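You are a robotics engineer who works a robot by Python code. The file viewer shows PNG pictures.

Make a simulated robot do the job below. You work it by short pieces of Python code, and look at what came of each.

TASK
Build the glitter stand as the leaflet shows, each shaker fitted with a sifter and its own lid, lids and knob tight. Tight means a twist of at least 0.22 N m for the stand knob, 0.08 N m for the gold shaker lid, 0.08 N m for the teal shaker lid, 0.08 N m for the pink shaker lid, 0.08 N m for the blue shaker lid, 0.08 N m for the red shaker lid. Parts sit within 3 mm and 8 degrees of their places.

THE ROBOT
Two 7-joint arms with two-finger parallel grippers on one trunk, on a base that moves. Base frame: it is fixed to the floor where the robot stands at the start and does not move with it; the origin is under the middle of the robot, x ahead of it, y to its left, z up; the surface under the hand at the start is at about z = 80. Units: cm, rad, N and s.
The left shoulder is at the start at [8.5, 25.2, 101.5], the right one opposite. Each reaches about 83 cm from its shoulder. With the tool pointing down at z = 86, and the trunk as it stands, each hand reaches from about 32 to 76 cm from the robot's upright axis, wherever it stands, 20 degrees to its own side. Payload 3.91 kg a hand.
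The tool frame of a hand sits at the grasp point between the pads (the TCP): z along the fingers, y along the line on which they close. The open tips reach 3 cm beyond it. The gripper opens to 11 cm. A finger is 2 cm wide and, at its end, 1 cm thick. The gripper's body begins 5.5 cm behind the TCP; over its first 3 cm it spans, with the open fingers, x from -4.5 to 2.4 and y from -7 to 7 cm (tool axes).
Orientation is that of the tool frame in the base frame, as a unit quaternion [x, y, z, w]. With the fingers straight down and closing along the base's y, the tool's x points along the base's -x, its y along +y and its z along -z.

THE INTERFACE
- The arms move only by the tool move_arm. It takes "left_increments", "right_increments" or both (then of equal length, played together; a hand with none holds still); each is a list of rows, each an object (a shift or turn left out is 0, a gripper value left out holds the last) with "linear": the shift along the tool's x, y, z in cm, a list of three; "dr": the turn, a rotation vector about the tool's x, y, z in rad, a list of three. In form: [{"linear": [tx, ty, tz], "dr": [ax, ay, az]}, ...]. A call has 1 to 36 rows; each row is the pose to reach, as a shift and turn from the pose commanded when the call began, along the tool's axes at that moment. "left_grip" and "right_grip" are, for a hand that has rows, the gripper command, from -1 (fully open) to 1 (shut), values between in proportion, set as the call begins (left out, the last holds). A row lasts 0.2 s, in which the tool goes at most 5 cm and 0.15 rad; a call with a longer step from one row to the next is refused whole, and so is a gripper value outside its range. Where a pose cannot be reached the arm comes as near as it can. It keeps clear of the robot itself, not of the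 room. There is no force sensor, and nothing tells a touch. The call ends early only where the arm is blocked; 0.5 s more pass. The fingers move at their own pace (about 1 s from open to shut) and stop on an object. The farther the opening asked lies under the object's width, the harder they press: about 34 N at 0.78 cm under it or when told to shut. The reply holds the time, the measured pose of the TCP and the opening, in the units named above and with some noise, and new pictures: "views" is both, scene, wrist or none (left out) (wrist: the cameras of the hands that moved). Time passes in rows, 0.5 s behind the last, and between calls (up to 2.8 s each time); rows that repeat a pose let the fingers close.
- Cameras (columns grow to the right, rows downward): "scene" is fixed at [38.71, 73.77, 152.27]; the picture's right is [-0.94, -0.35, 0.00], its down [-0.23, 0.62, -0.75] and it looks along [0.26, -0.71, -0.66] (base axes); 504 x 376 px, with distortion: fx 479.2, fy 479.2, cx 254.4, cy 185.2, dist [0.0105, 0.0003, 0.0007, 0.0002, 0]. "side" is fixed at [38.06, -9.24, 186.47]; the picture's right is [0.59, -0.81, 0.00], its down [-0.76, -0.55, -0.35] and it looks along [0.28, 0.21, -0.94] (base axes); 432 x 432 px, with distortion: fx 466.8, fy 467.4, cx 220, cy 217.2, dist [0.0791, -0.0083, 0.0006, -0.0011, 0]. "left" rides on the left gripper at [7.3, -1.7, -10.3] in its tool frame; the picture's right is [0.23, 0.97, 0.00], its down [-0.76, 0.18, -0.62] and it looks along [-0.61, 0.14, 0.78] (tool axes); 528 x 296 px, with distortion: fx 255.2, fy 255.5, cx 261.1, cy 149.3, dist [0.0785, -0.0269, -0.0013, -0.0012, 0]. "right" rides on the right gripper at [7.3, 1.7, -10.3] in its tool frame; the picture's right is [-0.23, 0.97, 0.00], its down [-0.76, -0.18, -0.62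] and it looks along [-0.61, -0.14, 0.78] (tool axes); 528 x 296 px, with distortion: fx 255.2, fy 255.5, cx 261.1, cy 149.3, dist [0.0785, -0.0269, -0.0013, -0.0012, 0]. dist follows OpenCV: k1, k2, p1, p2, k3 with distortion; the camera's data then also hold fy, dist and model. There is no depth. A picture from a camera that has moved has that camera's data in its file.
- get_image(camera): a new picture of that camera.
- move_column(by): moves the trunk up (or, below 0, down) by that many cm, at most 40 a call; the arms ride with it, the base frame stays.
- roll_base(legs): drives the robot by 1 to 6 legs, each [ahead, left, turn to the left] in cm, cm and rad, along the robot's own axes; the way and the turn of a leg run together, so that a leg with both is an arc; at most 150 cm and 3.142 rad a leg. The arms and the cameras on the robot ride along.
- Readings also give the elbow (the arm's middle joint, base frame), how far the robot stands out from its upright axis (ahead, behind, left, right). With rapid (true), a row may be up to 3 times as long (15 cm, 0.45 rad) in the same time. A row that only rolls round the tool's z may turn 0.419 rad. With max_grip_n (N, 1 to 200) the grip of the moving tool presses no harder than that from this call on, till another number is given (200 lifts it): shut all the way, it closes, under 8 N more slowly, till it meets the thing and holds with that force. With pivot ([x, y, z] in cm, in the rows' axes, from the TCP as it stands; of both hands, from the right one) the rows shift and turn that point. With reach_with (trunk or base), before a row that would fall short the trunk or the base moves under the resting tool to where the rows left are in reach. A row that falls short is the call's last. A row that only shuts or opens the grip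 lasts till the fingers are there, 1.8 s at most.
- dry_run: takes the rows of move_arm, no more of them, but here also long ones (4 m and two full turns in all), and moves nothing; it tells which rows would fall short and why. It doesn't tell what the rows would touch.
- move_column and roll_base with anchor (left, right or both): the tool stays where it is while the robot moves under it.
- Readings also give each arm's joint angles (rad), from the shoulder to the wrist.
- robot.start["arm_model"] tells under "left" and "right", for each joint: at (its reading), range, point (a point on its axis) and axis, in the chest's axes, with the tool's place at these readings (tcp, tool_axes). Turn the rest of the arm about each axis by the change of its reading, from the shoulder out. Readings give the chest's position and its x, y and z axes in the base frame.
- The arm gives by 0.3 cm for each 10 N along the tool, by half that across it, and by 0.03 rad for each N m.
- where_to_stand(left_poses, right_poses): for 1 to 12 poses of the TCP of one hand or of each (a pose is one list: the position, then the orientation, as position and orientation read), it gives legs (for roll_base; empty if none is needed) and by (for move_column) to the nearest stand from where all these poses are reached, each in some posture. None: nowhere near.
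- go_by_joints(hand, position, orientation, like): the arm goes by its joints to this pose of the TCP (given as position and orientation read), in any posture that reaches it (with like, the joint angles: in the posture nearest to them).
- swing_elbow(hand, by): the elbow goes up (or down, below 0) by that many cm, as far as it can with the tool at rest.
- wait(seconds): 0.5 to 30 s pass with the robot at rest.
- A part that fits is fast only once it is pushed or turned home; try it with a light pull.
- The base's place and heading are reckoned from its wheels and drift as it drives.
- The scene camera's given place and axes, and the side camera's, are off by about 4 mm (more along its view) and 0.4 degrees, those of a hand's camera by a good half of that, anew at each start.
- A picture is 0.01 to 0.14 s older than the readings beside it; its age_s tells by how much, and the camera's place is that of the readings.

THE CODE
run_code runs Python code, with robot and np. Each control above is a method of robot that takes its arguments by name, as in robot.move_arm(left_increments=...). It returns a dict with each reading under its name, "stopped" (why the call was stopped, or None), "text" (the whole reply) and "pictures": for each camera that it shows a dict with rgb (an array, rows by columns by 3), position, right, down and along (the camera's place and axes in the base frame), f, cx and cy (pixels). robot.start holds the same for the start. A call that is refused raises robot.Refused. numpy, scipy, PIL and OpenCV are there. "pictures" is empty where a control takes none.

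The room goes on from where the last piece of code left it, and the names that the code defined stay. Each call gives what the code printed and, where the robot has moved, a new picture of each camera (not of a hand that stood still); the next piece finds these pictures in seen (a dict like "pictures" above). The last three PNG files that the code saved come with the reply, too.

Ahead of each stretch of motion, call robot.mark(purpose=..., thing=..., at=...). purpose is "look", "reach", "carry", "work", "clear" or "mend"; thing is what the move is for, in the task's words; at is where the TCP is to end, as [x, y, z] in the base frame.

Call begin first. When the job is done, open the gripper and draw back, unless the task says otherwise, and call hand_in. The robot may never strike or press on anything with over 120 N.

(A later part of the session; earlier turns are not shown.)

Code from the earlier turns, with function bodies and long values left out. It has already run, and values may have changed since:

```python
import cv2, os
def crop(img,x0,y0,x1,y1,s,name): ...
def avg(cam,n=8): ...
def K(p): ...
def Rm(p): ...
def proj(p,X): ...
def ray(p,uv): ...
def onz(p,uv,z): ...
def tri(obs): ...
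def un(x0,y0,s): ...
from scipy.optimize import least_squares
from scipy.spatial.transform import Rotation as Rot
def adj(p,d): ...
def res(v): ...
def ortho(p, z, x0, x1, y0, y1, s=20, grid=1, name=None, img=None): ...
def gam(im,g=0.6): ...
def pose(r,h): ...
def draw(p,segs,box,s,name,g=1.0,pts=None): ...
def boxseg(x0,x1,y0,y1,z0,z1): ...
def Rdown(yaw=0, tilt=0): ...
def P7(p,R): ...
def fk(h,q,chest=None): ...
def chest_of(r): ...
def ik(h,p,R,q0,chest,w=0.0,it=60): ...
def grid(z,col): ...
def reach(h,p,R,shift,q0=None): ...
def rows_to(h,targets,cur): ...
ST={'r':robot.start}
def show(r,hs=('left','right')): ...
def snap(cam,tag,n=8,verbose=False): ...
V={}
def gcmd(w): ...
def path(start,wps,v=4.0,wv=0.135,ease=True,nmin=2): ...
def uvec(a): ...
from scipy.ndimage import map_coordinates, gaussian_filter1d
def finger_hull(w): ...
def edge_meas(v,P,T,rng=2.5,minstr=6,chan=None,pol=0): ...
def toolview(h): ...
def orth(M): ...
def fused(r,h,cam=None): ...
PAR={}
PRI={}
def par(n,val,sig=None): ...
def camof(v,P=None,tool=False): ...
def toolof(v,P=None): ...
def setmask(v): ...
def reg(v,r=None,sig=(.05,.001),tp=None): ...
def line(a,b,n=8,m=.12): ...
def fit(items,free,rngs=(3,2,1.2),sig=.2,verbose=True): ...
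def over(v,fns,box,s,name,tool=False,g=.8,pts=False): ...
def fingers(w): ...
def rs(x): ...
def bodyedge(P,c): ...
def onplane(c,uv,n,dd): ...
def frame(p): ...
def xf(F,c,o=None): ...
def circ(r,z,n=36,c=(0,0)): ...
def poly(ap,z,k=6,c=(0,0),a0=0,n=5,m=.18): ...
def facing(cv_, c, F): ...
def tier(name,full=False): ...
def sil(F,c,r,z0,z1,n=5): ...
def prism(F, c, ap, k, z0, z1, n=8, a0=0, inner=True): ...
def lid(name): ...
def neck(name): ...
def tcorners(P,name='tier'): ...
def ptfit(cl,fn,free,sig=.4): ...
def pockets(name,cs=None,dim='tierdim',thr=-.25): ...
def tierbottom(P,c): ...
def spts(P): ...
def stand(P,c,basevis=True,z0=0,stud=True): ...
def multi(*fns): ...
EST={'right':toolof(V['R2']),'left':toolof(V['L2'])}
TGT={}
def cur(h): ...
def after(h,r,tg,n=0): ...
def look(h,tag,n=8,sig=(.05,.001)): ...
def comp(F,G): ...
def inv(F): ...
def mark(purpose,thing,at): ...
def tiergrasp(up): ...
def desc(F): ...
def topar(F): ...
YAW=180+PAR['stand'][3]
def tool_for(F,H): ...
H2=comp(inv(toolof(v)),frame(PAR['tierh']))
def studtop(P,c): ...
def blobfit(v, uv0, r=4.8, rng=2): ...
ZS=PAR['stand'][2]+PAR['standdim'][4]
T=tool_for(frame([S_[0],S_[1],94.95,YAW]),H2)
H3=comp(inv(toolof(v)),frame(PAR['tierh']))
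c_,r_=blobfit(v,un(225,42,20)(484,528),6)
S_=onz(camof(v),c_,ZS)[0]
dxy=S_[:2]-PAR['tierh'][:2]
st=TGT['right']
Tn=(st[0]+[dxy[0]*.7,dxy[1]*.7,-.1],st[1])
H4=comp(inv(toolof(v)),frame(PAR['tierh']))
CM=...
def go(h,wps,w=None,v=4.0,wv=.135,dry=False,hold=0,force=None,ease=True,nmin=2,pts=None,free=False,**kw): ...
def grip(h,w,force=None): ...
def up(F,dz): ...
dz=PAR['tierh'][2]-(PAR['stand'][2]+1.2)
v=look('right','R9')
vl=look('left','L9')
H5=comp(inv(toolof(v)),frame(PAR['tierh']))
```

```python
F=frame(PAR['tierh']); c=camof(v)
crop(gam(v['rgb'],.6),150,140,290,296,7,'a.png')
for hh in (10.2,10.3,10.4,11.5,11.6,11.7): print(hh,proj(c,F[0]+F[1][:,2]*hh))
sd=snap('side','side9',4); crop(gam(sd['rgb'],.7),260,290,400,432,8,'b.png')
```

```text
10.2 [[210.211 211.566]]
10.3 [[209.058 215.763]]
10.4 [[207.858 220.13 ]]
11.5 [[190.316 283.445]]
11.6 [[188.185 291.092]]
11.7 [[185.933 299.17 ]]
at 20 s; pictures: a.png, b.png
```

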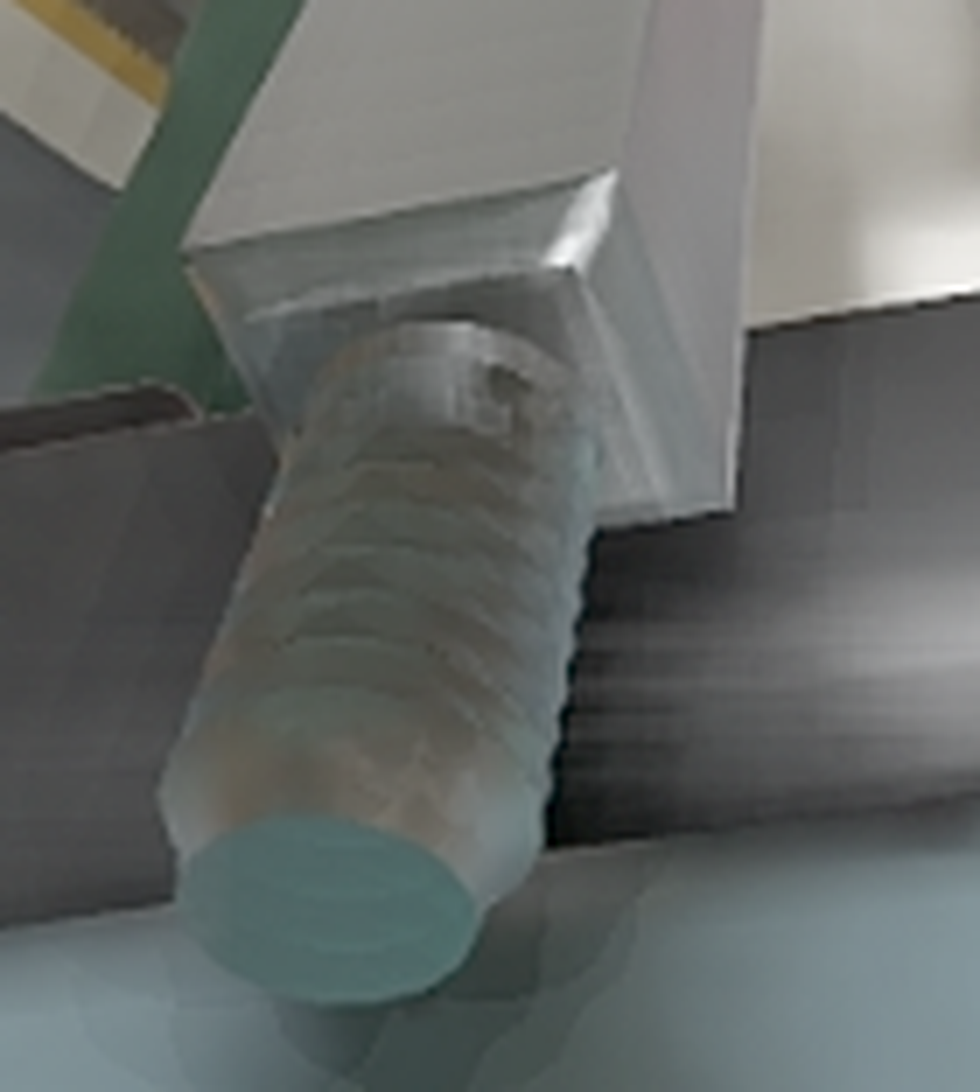

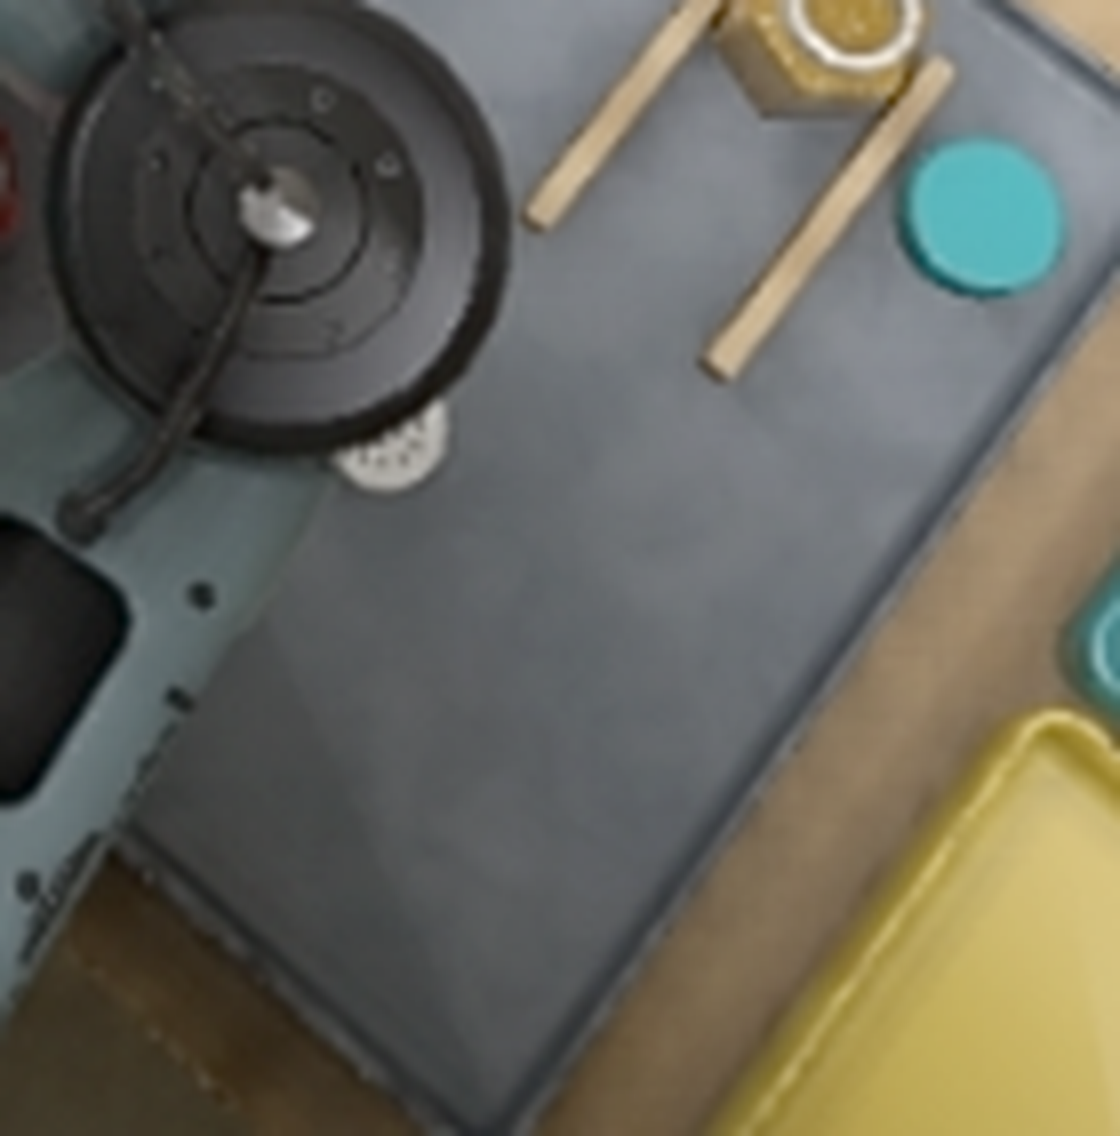

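```python
go('right',[up(CM['right'],-.3)],v=.3)
v=look('right','R10')
PAR['tierh']=topar(comp(toolof(v),H5)); PRI['tierh']=(PAR['tierh'].copy(),PRI['tierh'][1])
fit([(v,tier('tierh'))],['tierh'],(2,1.2))
H6=comp(inv(toolof(v)),frame(PAR['tierh'])); print(desc(H6))
crop(gam(v['rgb'],.6),150,140,290,296,7,'a.png')
```

```text
t=20.6 right rows=3 p=[58.658 18.107 85.76 ] w=4.5 err=[-0.005 -0.069  0.491] rot=[ 0.008  0.001 -0.001] q=[2.285, 0.094, -1.609, 1.557, -1.335, 1.543, -1.573] chest=[19.8, 12.96, 102.83]
   R10: n=64 med|e|=0.09 >0.6:0.00
   tierh [ 55.944  18.43   83.365 173.353   0.066   0.056] +- [0.005 0.007 0.01  0.068 0.123 0.2  ]
p=[2.4   0.002 2.728] yaw=0.06 normal=[ 0.128  0.002 -0.992]
at 21 s; pictures: scene, side, a.png
```

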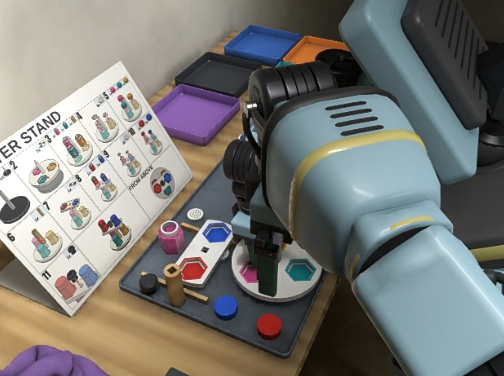

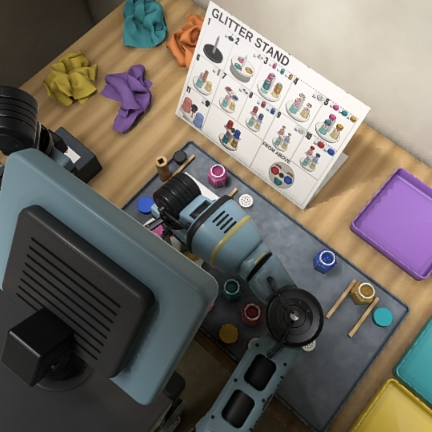

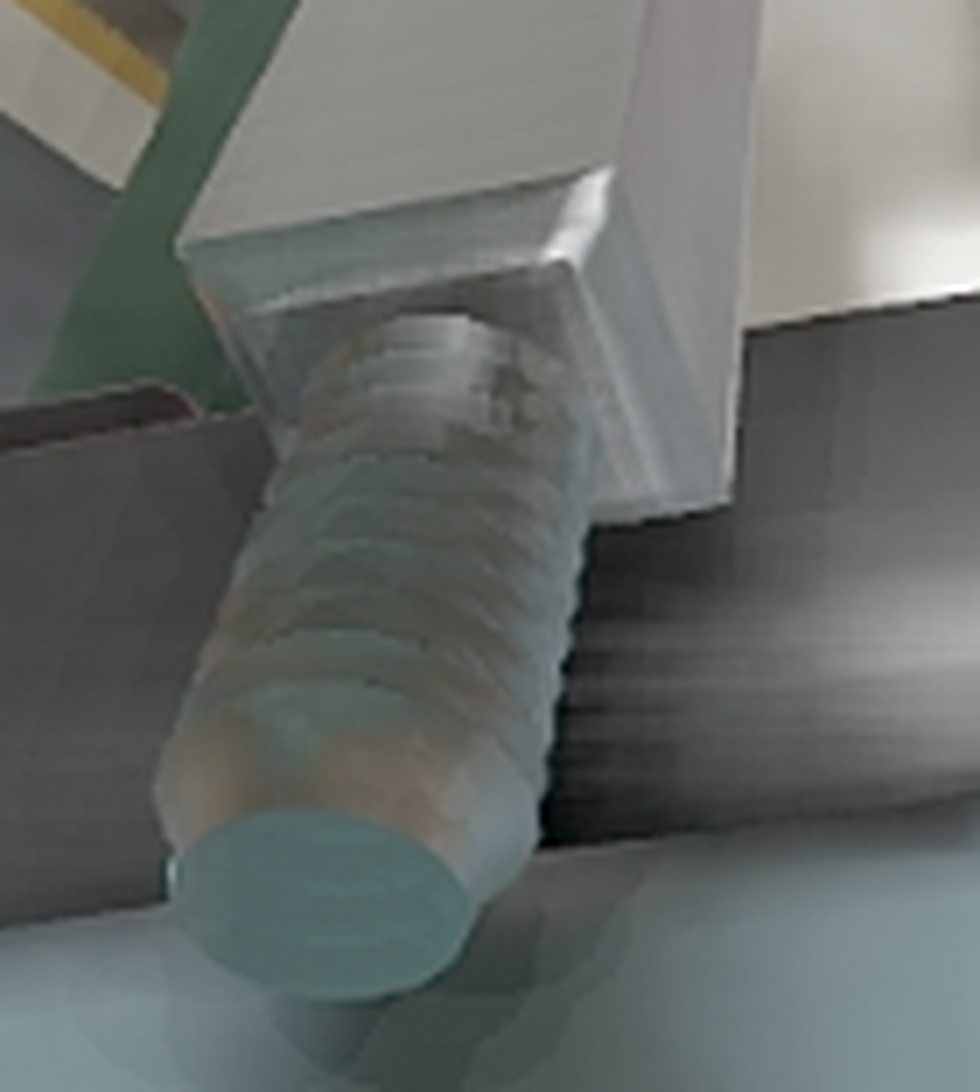

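```python
def hexbody(F,P,c,bottom=True):
    ap,hb=P['shdim'][3:5]; o=prism(F,c,ap,6,.2,hb-.2,5)
    if bottom:
        k=xf(F,poly(ap,0,6,n=3)); k[2]['vis']=facing(k,c,F)>.15; o.append(k)
    k=xf(F,poly(ap,hb,6,n=3)); f=facing(k,c,F)
    # far top edges may be hidden by the neck
    d_=F[1].T@(c['position']-F[0]); L=(k[0]-F[0])@F[1]; hid=np.zeros(len(L),bool)
    for t in np.linspace(0,P['shdim'][0]-hb,4):
        q=L+(d_-L)*(t/(d_[2]-hb)); hid|=np.hypot(q[:,0],q[:,1])<P['shdim'][1]+.12
    k[2]['vis']=(f<-.05)&~hid; o.append(k)
    return o
def shaker(name):
    def fn(P,c):
        p=P[name]; return hexbody(frame([p[0],p[1],P['floor'][0],p[2]]),P,c)+neck(name)(P,c)
    return fn
def score(items):
    s=0
    for v,fn in items:
        c=camof(v); img=v['f32'] if 'f32' in v else v['rgb'].astype(np.float32)
        if 'gm' not in v: 
            b=cv2.GaussianBlur(img,(0,0),.8); v['gm']=(cv2.Sobel(b,cv2.CV_32F,1,0),cv2.Sobel(b,cv2.CV_32F,0,1))
        e=[]
        for k in fn(PAR,c):
            ok=k[2].get('vis',np.ones(len(k[0]),bool)); 
            if not ok.any(): continue
            uv=proj(c,k[0][ok]); t=proj(c,k[0][ok]+.01*k[1][ok])-uv; t/=np.linalg.norm(t,axis=1,keepdims=True)
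            g=[np.stack([map_coordinates(v['gm'][j][...,ch],[uv[:,1],uv[:,0]],order=1) for ch in range(3)],1) for j in(0,1)]
            e+=list(np.sqrt(np.linalg.norm(-t[:,1:2]*g[0]+t[:,0:1]*g[1],axis=1)))
        s+=np.mean(e)
    return s
SV={'teal':['R1','scene0','side0'],'red':['R1','right0','left0','scene0','side0'],'blue':['R1','R2','right0','scene0','side0'],'gold':['R1','R2','right0','scene0','side0'],'pink':['L2','scene0','side0']}
for k,vs in SV.items():
    sc_=[]
    for y in range(0,60,3): PAR[k][2]=y; sc_.append(score([(V[t],shaker(k)) for t in vs]))
    PAR[k][2]=3*np.argmax(sc_); PRI[k][0][2]=PAR[k][2]; print(k,PAR[k][2],np.round(sc_,1))
fit([(V[t],shaker(k)) for k,vs in SV.items() for t in vs],list(SV)+['shdim'],(1.8,1.2))
over(V['R1'],[shaker(k) for k in('red','teal','blue','gold')],(160,0,330,165),7,'a.png')
over(V['scene0'],[shaker(k) for k in SV],(150,100,340,260),7,'b.png')
over(V['R2'],[shaker(k) for k in SV],(260,95,440,190),8,'c.png')
lf=[tri([(camof(V['side0']),a),(camof(V['scene0']),b)])[0] for a,b in((un(170,0,6)(1207,650),un(0,50,5)(602,52)),(un(170,0,6)(800,1260),un(0,50,5)(968,630)),(un(170,0,6)(32,685),un(0,50,5)(355,1335)))]
print('leaflet',lf)
```

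```text
teal 51.0 [43.6 43.7 43.2 42.8 43.1 42.9 42.2 42.1 42.  42.  41.9 42.6 42.6 42.9 42.8 43.5 44.1 44.5 43.9 43.9]
red 12.0 [76.  76.4 77.  77.7 77.8 77.3 76.6 75.8 75.  75.2 75.  74.8 74.7 74.6 74.7 74.4 74.5 75.4 75.8 75.7]
blue 9.0 [65.5 66.6 67.7 67.9 66.8 65.3 64.4 64.5 64.5 64.4 63.2 62.9 62.  61.8 62.1 62.6 63.  63.6 64.  64.6]
gold 36.0 [65.6 65.2 65.2 65.7 65.9 65.2 65.6 65.6 66.  67.2 68.2 68.9 69.5 69.4 68.5 68.  67.3 67.1 67.2 66.3]
pink 54.0 [46.9 46.5 46.4 46.  45.  44.7 44.6 44.9 44.7 44.7 44.7 44.7 45.4 45.  45.5 46.3 46.9 47.2 47.5 47.3]
   R1: n=61 med|e|=0.20 >0.6:0.05
   scene0: n=67 med|e|=0.12 >0.6:0.04
   side0: n=64 med|e|=0.14 >0.6:0.14
   R1: n=56 med|e|=0.15 >0.6:0.07
   right0: n=66 med|e|=0.12 >0.6:0.02
   left0: n=49 med|e|=0.19 >0.6:0.06
   scene0: n=52 med|e|=0.16 >0.6:0.08
   side0: n=62 med|e|=0.13 >0.6:0.08
   R1: n=56 med|e|=0.11 >0.6:0.00
   R2: n=2 med|e|=0.15 >0.6:0.00
   right0: n=24 med|e|=0.17 >0.6:0.00
   scene0: n=62 med|e|=0.19 >0.6:0.03
   side0: n=69 med|e|=0.13 >0.6:0.13
   R1: n=44 med|e|=0.13 >0.6:0.11
   R2: n=28 med|e|=0.17 >0.6:0.04
   right0: n=26 med|e|=0.20 >0.6:0.08
   scene0: n=61 med|e|=0.25 >0.6:0.11
   side0: n=70 med|e|=0.12 >0.6:0.17
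   L2: n=36 med|e|=0.14 >0.6:0.08
   scene0: n=66 med|e|=0.10 >0.6:0.05
   side0: n=64 med|e|=0.14 >0.6:0.08
   teal [56.393  1.208 49.493] +- [0.01  0.011 0.572]
   red [54.592 -5.421 10.996] +- [0.008 0.007 0.488]
   blue [ 74.148 -12.149   8.172] +- [0.013 0.012 0.638]
   gold [ 72.831 -22.64   35.239] +- [0.013 0.012 0.487]
   pink [77.07  20.117 52.991] +- [0.014 0.012 0.625]
   shdim [5.648 1.707 1.34  2.086 4.685] +- [0.011 0.008 0.005 0.005 0.048]
leaflet [array([ 97.942,  -2.462, 106.459]), array([83.07 , -1.312, 80.282]), array([86.1  , 40.515, 80.343])]
at 21 s; pictures: a.png, b.png, c.png
```

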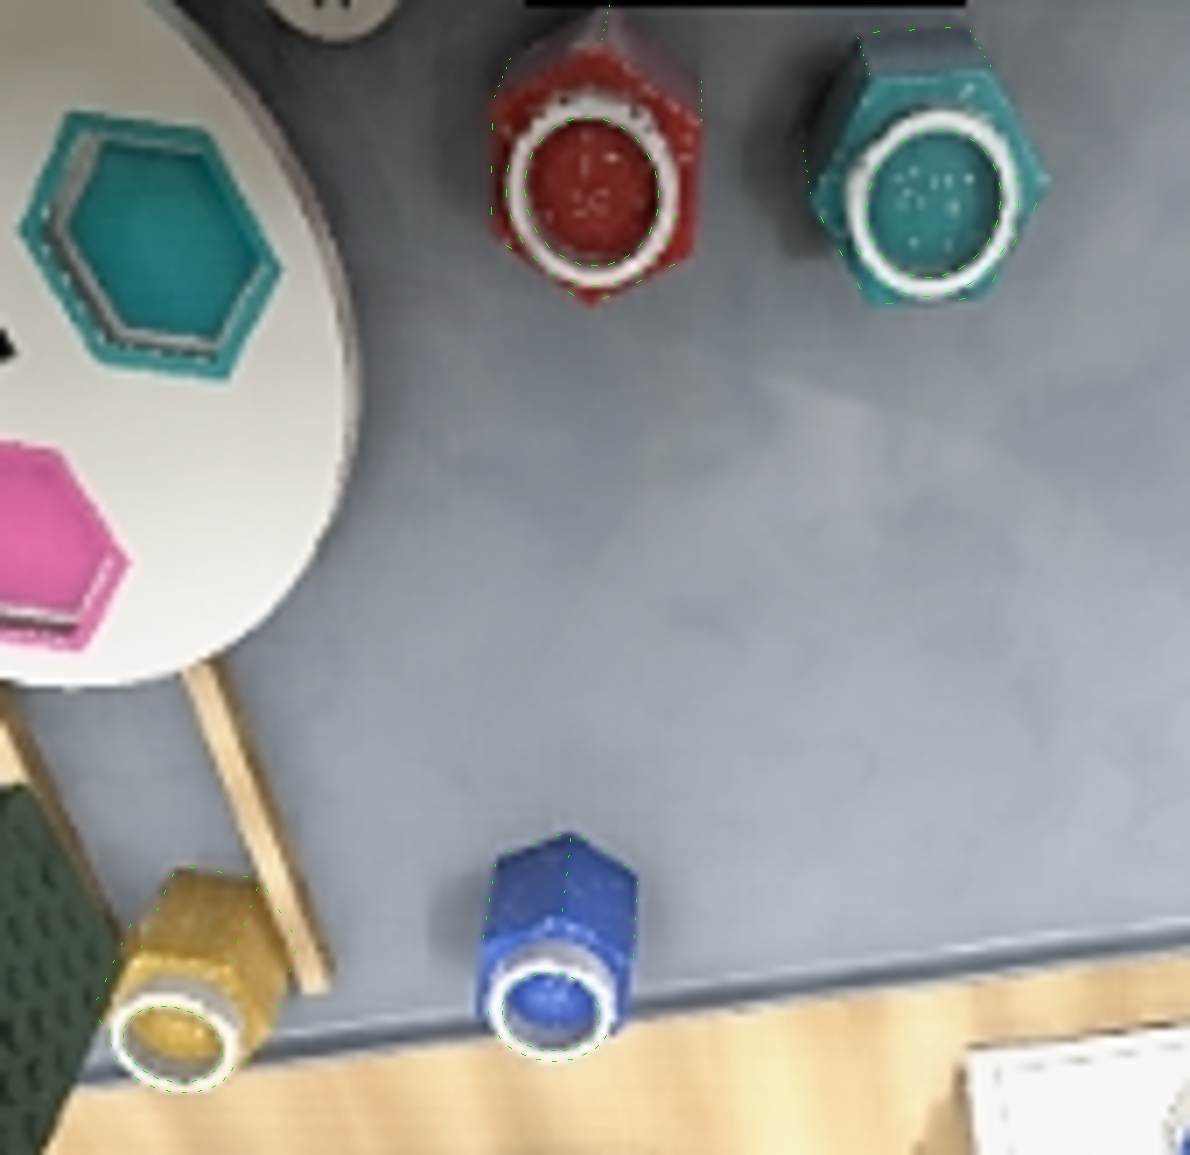

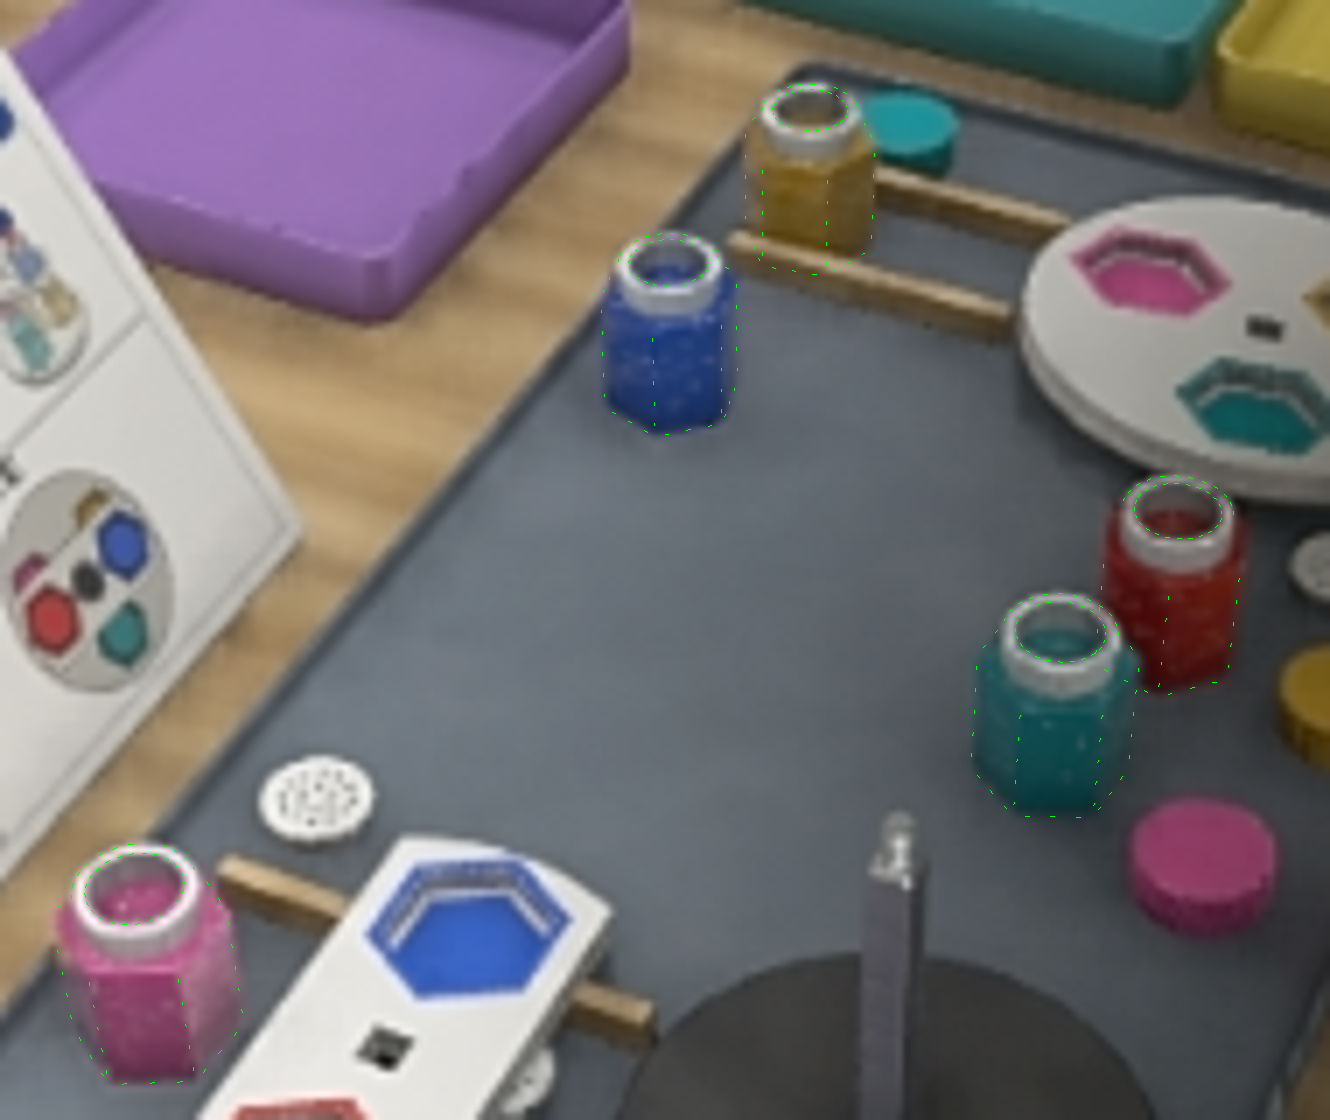

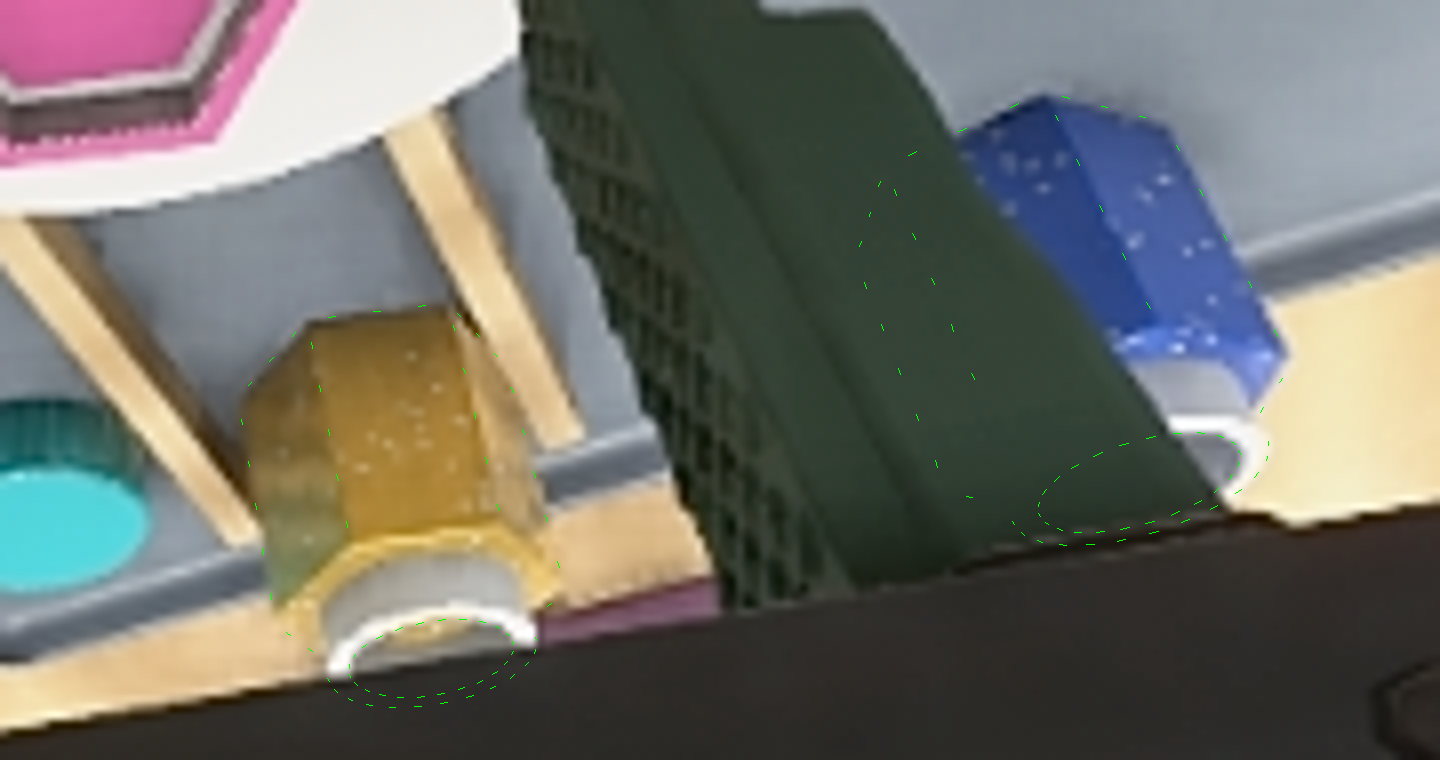

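```python
def release(h,w,wps,relief=0,wait=2,**kw):
    st=CM[h]; s2=up(st,relief)
    pts=[s2]*wait+path(s2,wps,kw.pop('v',3.),kw.pop('wv',.135))
    return go(h,None,w=w,pts=pts,**kw)
c0=CM['right']
mark('clear','lower tier of the stand',c0[0]+[1.8,-1,6.5])
release('right',5.8,[(c0[0]+[.1,0,2.2],c0[1],1.5),(c0[0]+[1.8,-1,6.5],Rdown(0))],relief=.42)
v=look('right','R11'); vl=look('left','L11')
FL=PAR['floor'][0]
GZ=2.9+3   # TCP above shaker bottom
p=PAR['teal']; Gt=(np.array([p[0],p[1],FL+GZ]),Rdown(p[2]-30))
mark('reach','teal shaker',Gt[0])
go('right',[(np.array([59.5,8,94.]),Rdown(9)),up(Gt,6.)+(3,),Gt+(2.,)])
v=look('right','R12')
over(v,[shaker('teal'),shaker('red')],(100,0,440,220),4,'a.png')
```

```text
t=22.5 right rows=7 p=[60.464 17.085 91.768] w=5.76 err=[ 0.001 -0.092 -0.001] rot=[ 0.002 -0.002  0.001] q=[2.393, 0.117, -1.553, 1.574, -1.361, 1.609, -1.679] chest=[19.86, 12.98, 102.82]
t=24.9 right rows=10 p=[56.491  1.208 86.499] w=5.76 err=[ 0.098  0.    -0.   ] rot=[-0.001  0.004 -0.004] q=[2.29, 0.618, -1.571, 2.08, -1.457, 1.583, -2.016] chest=[19.85, 13.05, 102.78]
at 25 s; pictures: scene, right, side, a.png
```

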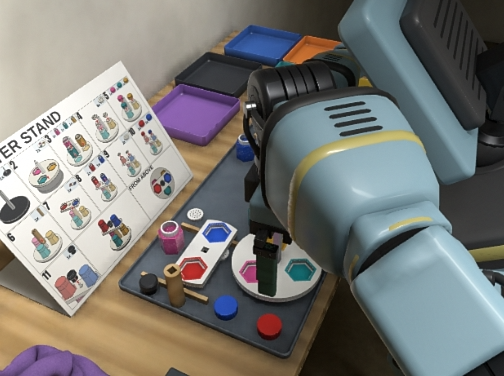

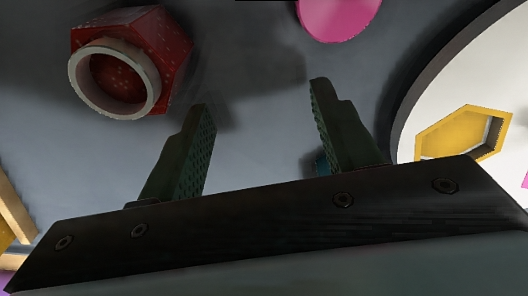

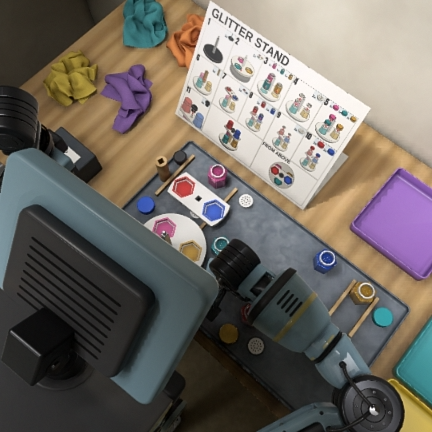

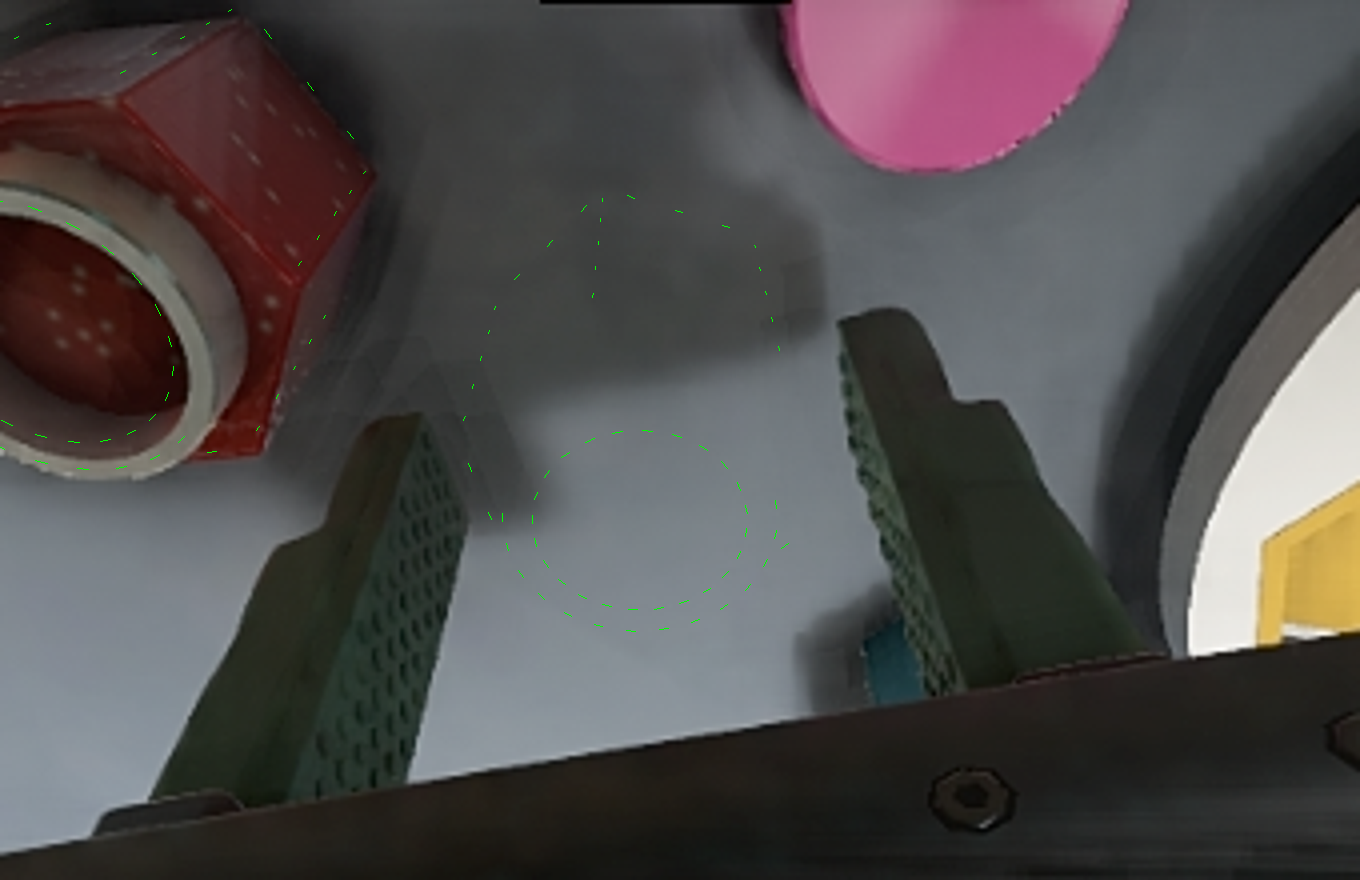

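```python
sd=snap('side','side12',4); vl=look('left','L12'); sc=snap('scene','scene12',4)
crop(gam(sd['rgb'],.7),150,195,290,365,8,'a.png')
im=np.vstack([gam(V['R11']['rgb'],.6),gam(V['R10']['rgb'],.6)]); crop(im,0,0,528,592,2,'b.png')
im=np.vstack([gam(V['L11']['rgb'],.6)[:200,:300],gam(vl['rgb'],.6)[:200,:300]]); crop(im,0,0,300,400,3,'c.png')
for p_,R_ in path((np.array([60.46,17.18,91.77]),Rdown(0)),[(np.array([59.5,8,94.]),Rdown(9)),up(Gt,6.)+(3,),Gt+(2.,)]): print(p_)
print(onz(camof(sd),[221,245],86.25))
```

```text
[60.431 15.719 92.304]
[60.197 12.567 93.291]
[59.695  9.062 93.951]
[58.807  5.827 93.875]
[57.248  2.662 93.312]
[56.393  1.208 92.502]
[56.393  1.208 91.244]
[56.393  1.208 89.308]
[56.393  1.208 87.404]
[56.393  1.208 86.499]
[[62.621  8.499 86.25 ]]
at 25 s; pictures: a.png, b.png, c.png
```

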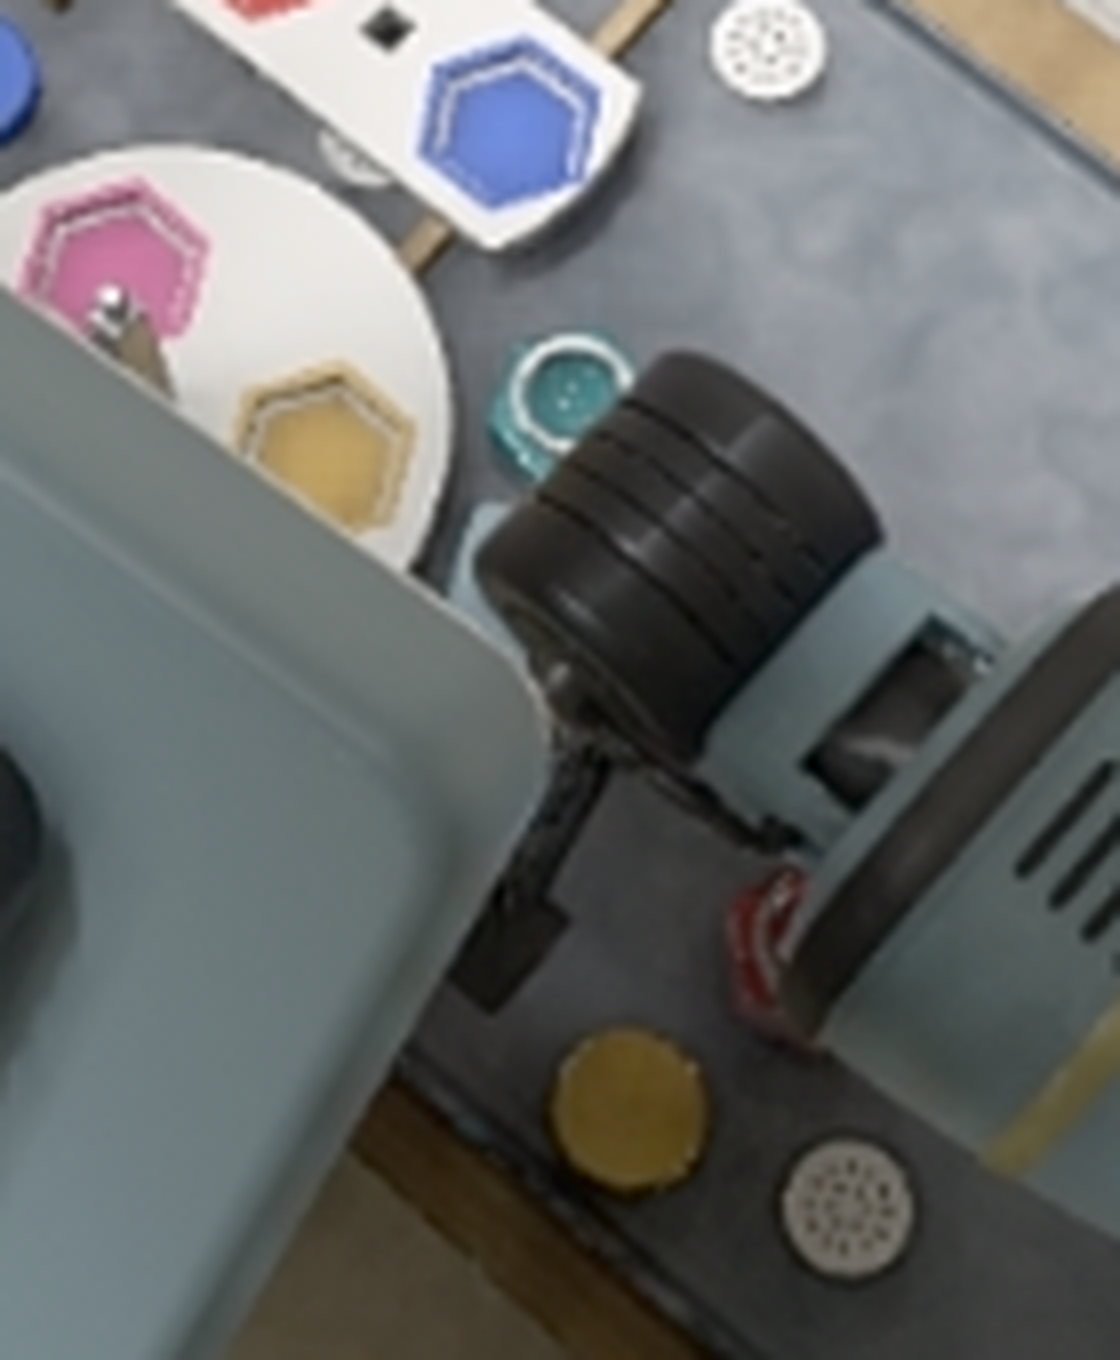

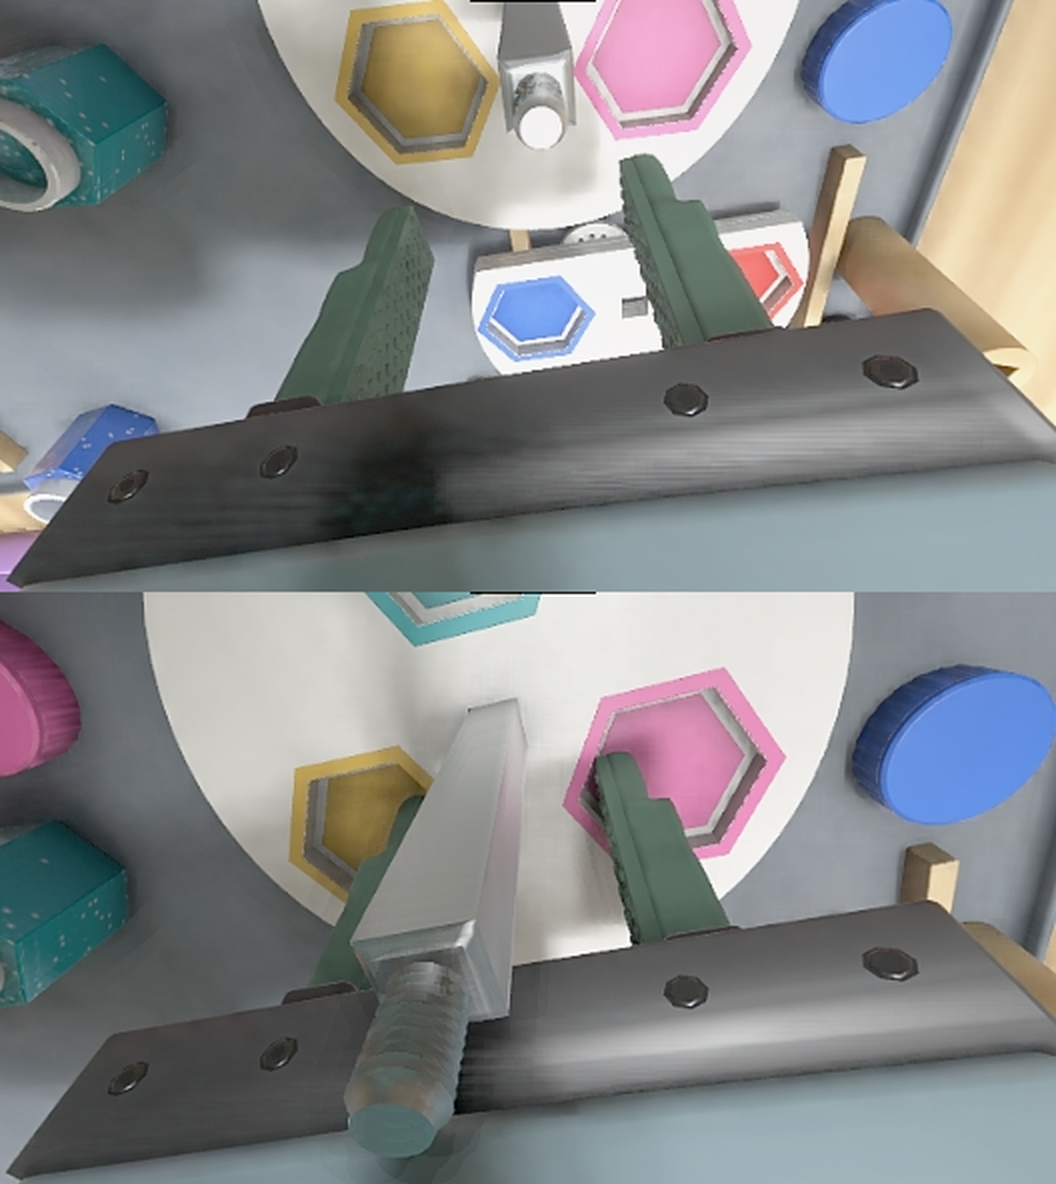

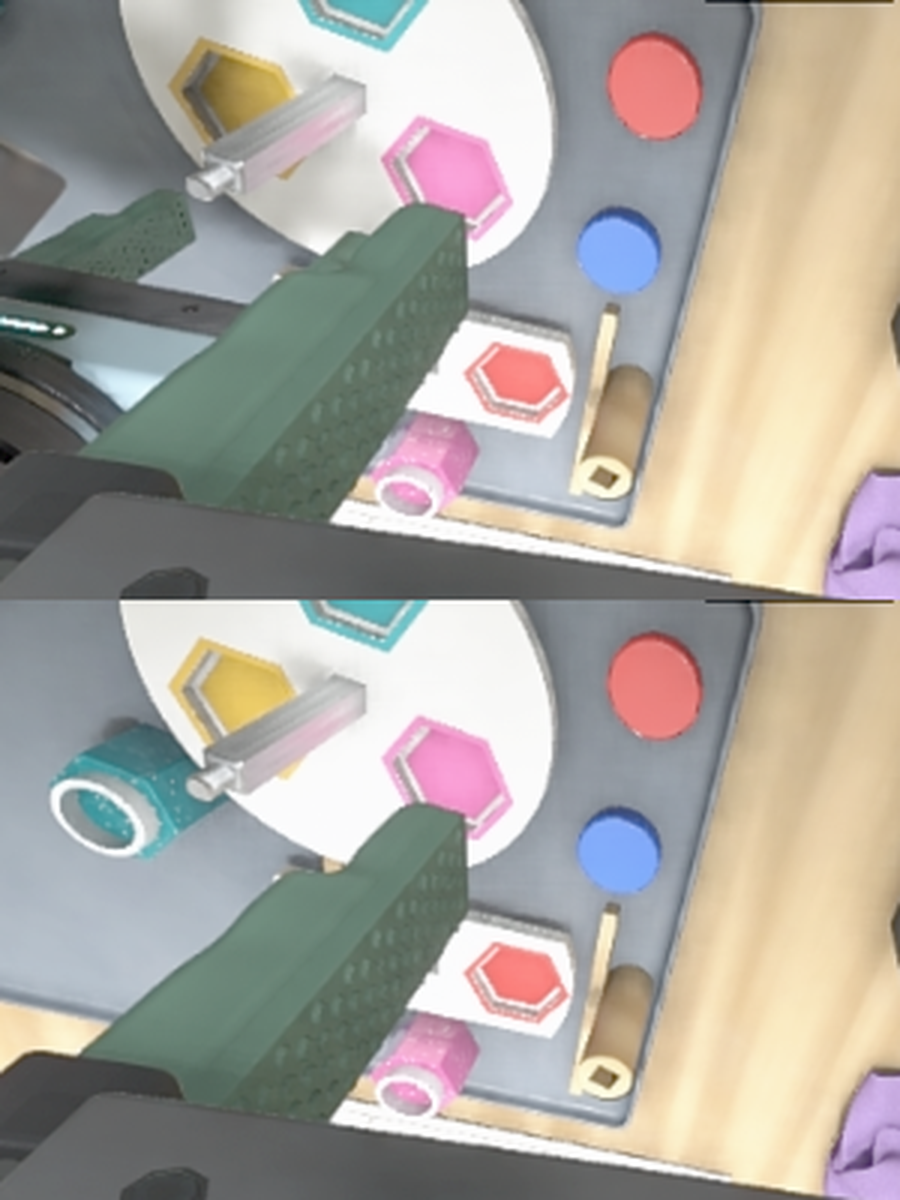

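```python
par('tier',[55.93,18.44,83.27,173.4,0,0],[.5,.5,.5,5,.05,.05])
over(V['R11'],[shaker('teal'),tier('tier'),lid('bluelid')],(0,0,528,200),3,'a.png')
old_teal=PAR['teal'].copy()
X,e=tri([(camof(V['side12']),un(150,195,8)(572,392)),(camof(V['L12']),un(0,0,3)(99,815-600))]); print(X,e)
par('teal',[X[0],X[1],0],[1,1,40])
vs=['L12']
sc_=[]
for y in range(0,60,3): PAR['teal'][2]=y; sc_.append(score([(V[t],shaker('teal')) for t in vs]))
PAR['teal'][2]=3*np.argmax(sc_); PRI['teal'][0][2]=PAR['teal'][2]; print(np.round(sc_,1))
over(V['L12'],[shaker('teal'),tier('tier')],(0,0,200,110),8,'b.png')
crop(gam(V['R12']['rgb'],.6),0,0,528,220,3,'c.png')
```

```text
[62.839  8.669 86.134] [array([-0.11,  0.41]), array([0.35, 0.76])]
[16.7 16.4 16.5 16.6 16.5 16.4 16.3 16.3 17.2 17.2 16.8 17.2 18.  18.1 18.3 18.  17.7 17.4 17.  16.8]
at 25 s; pictures: a.png, b.png, c.png
```

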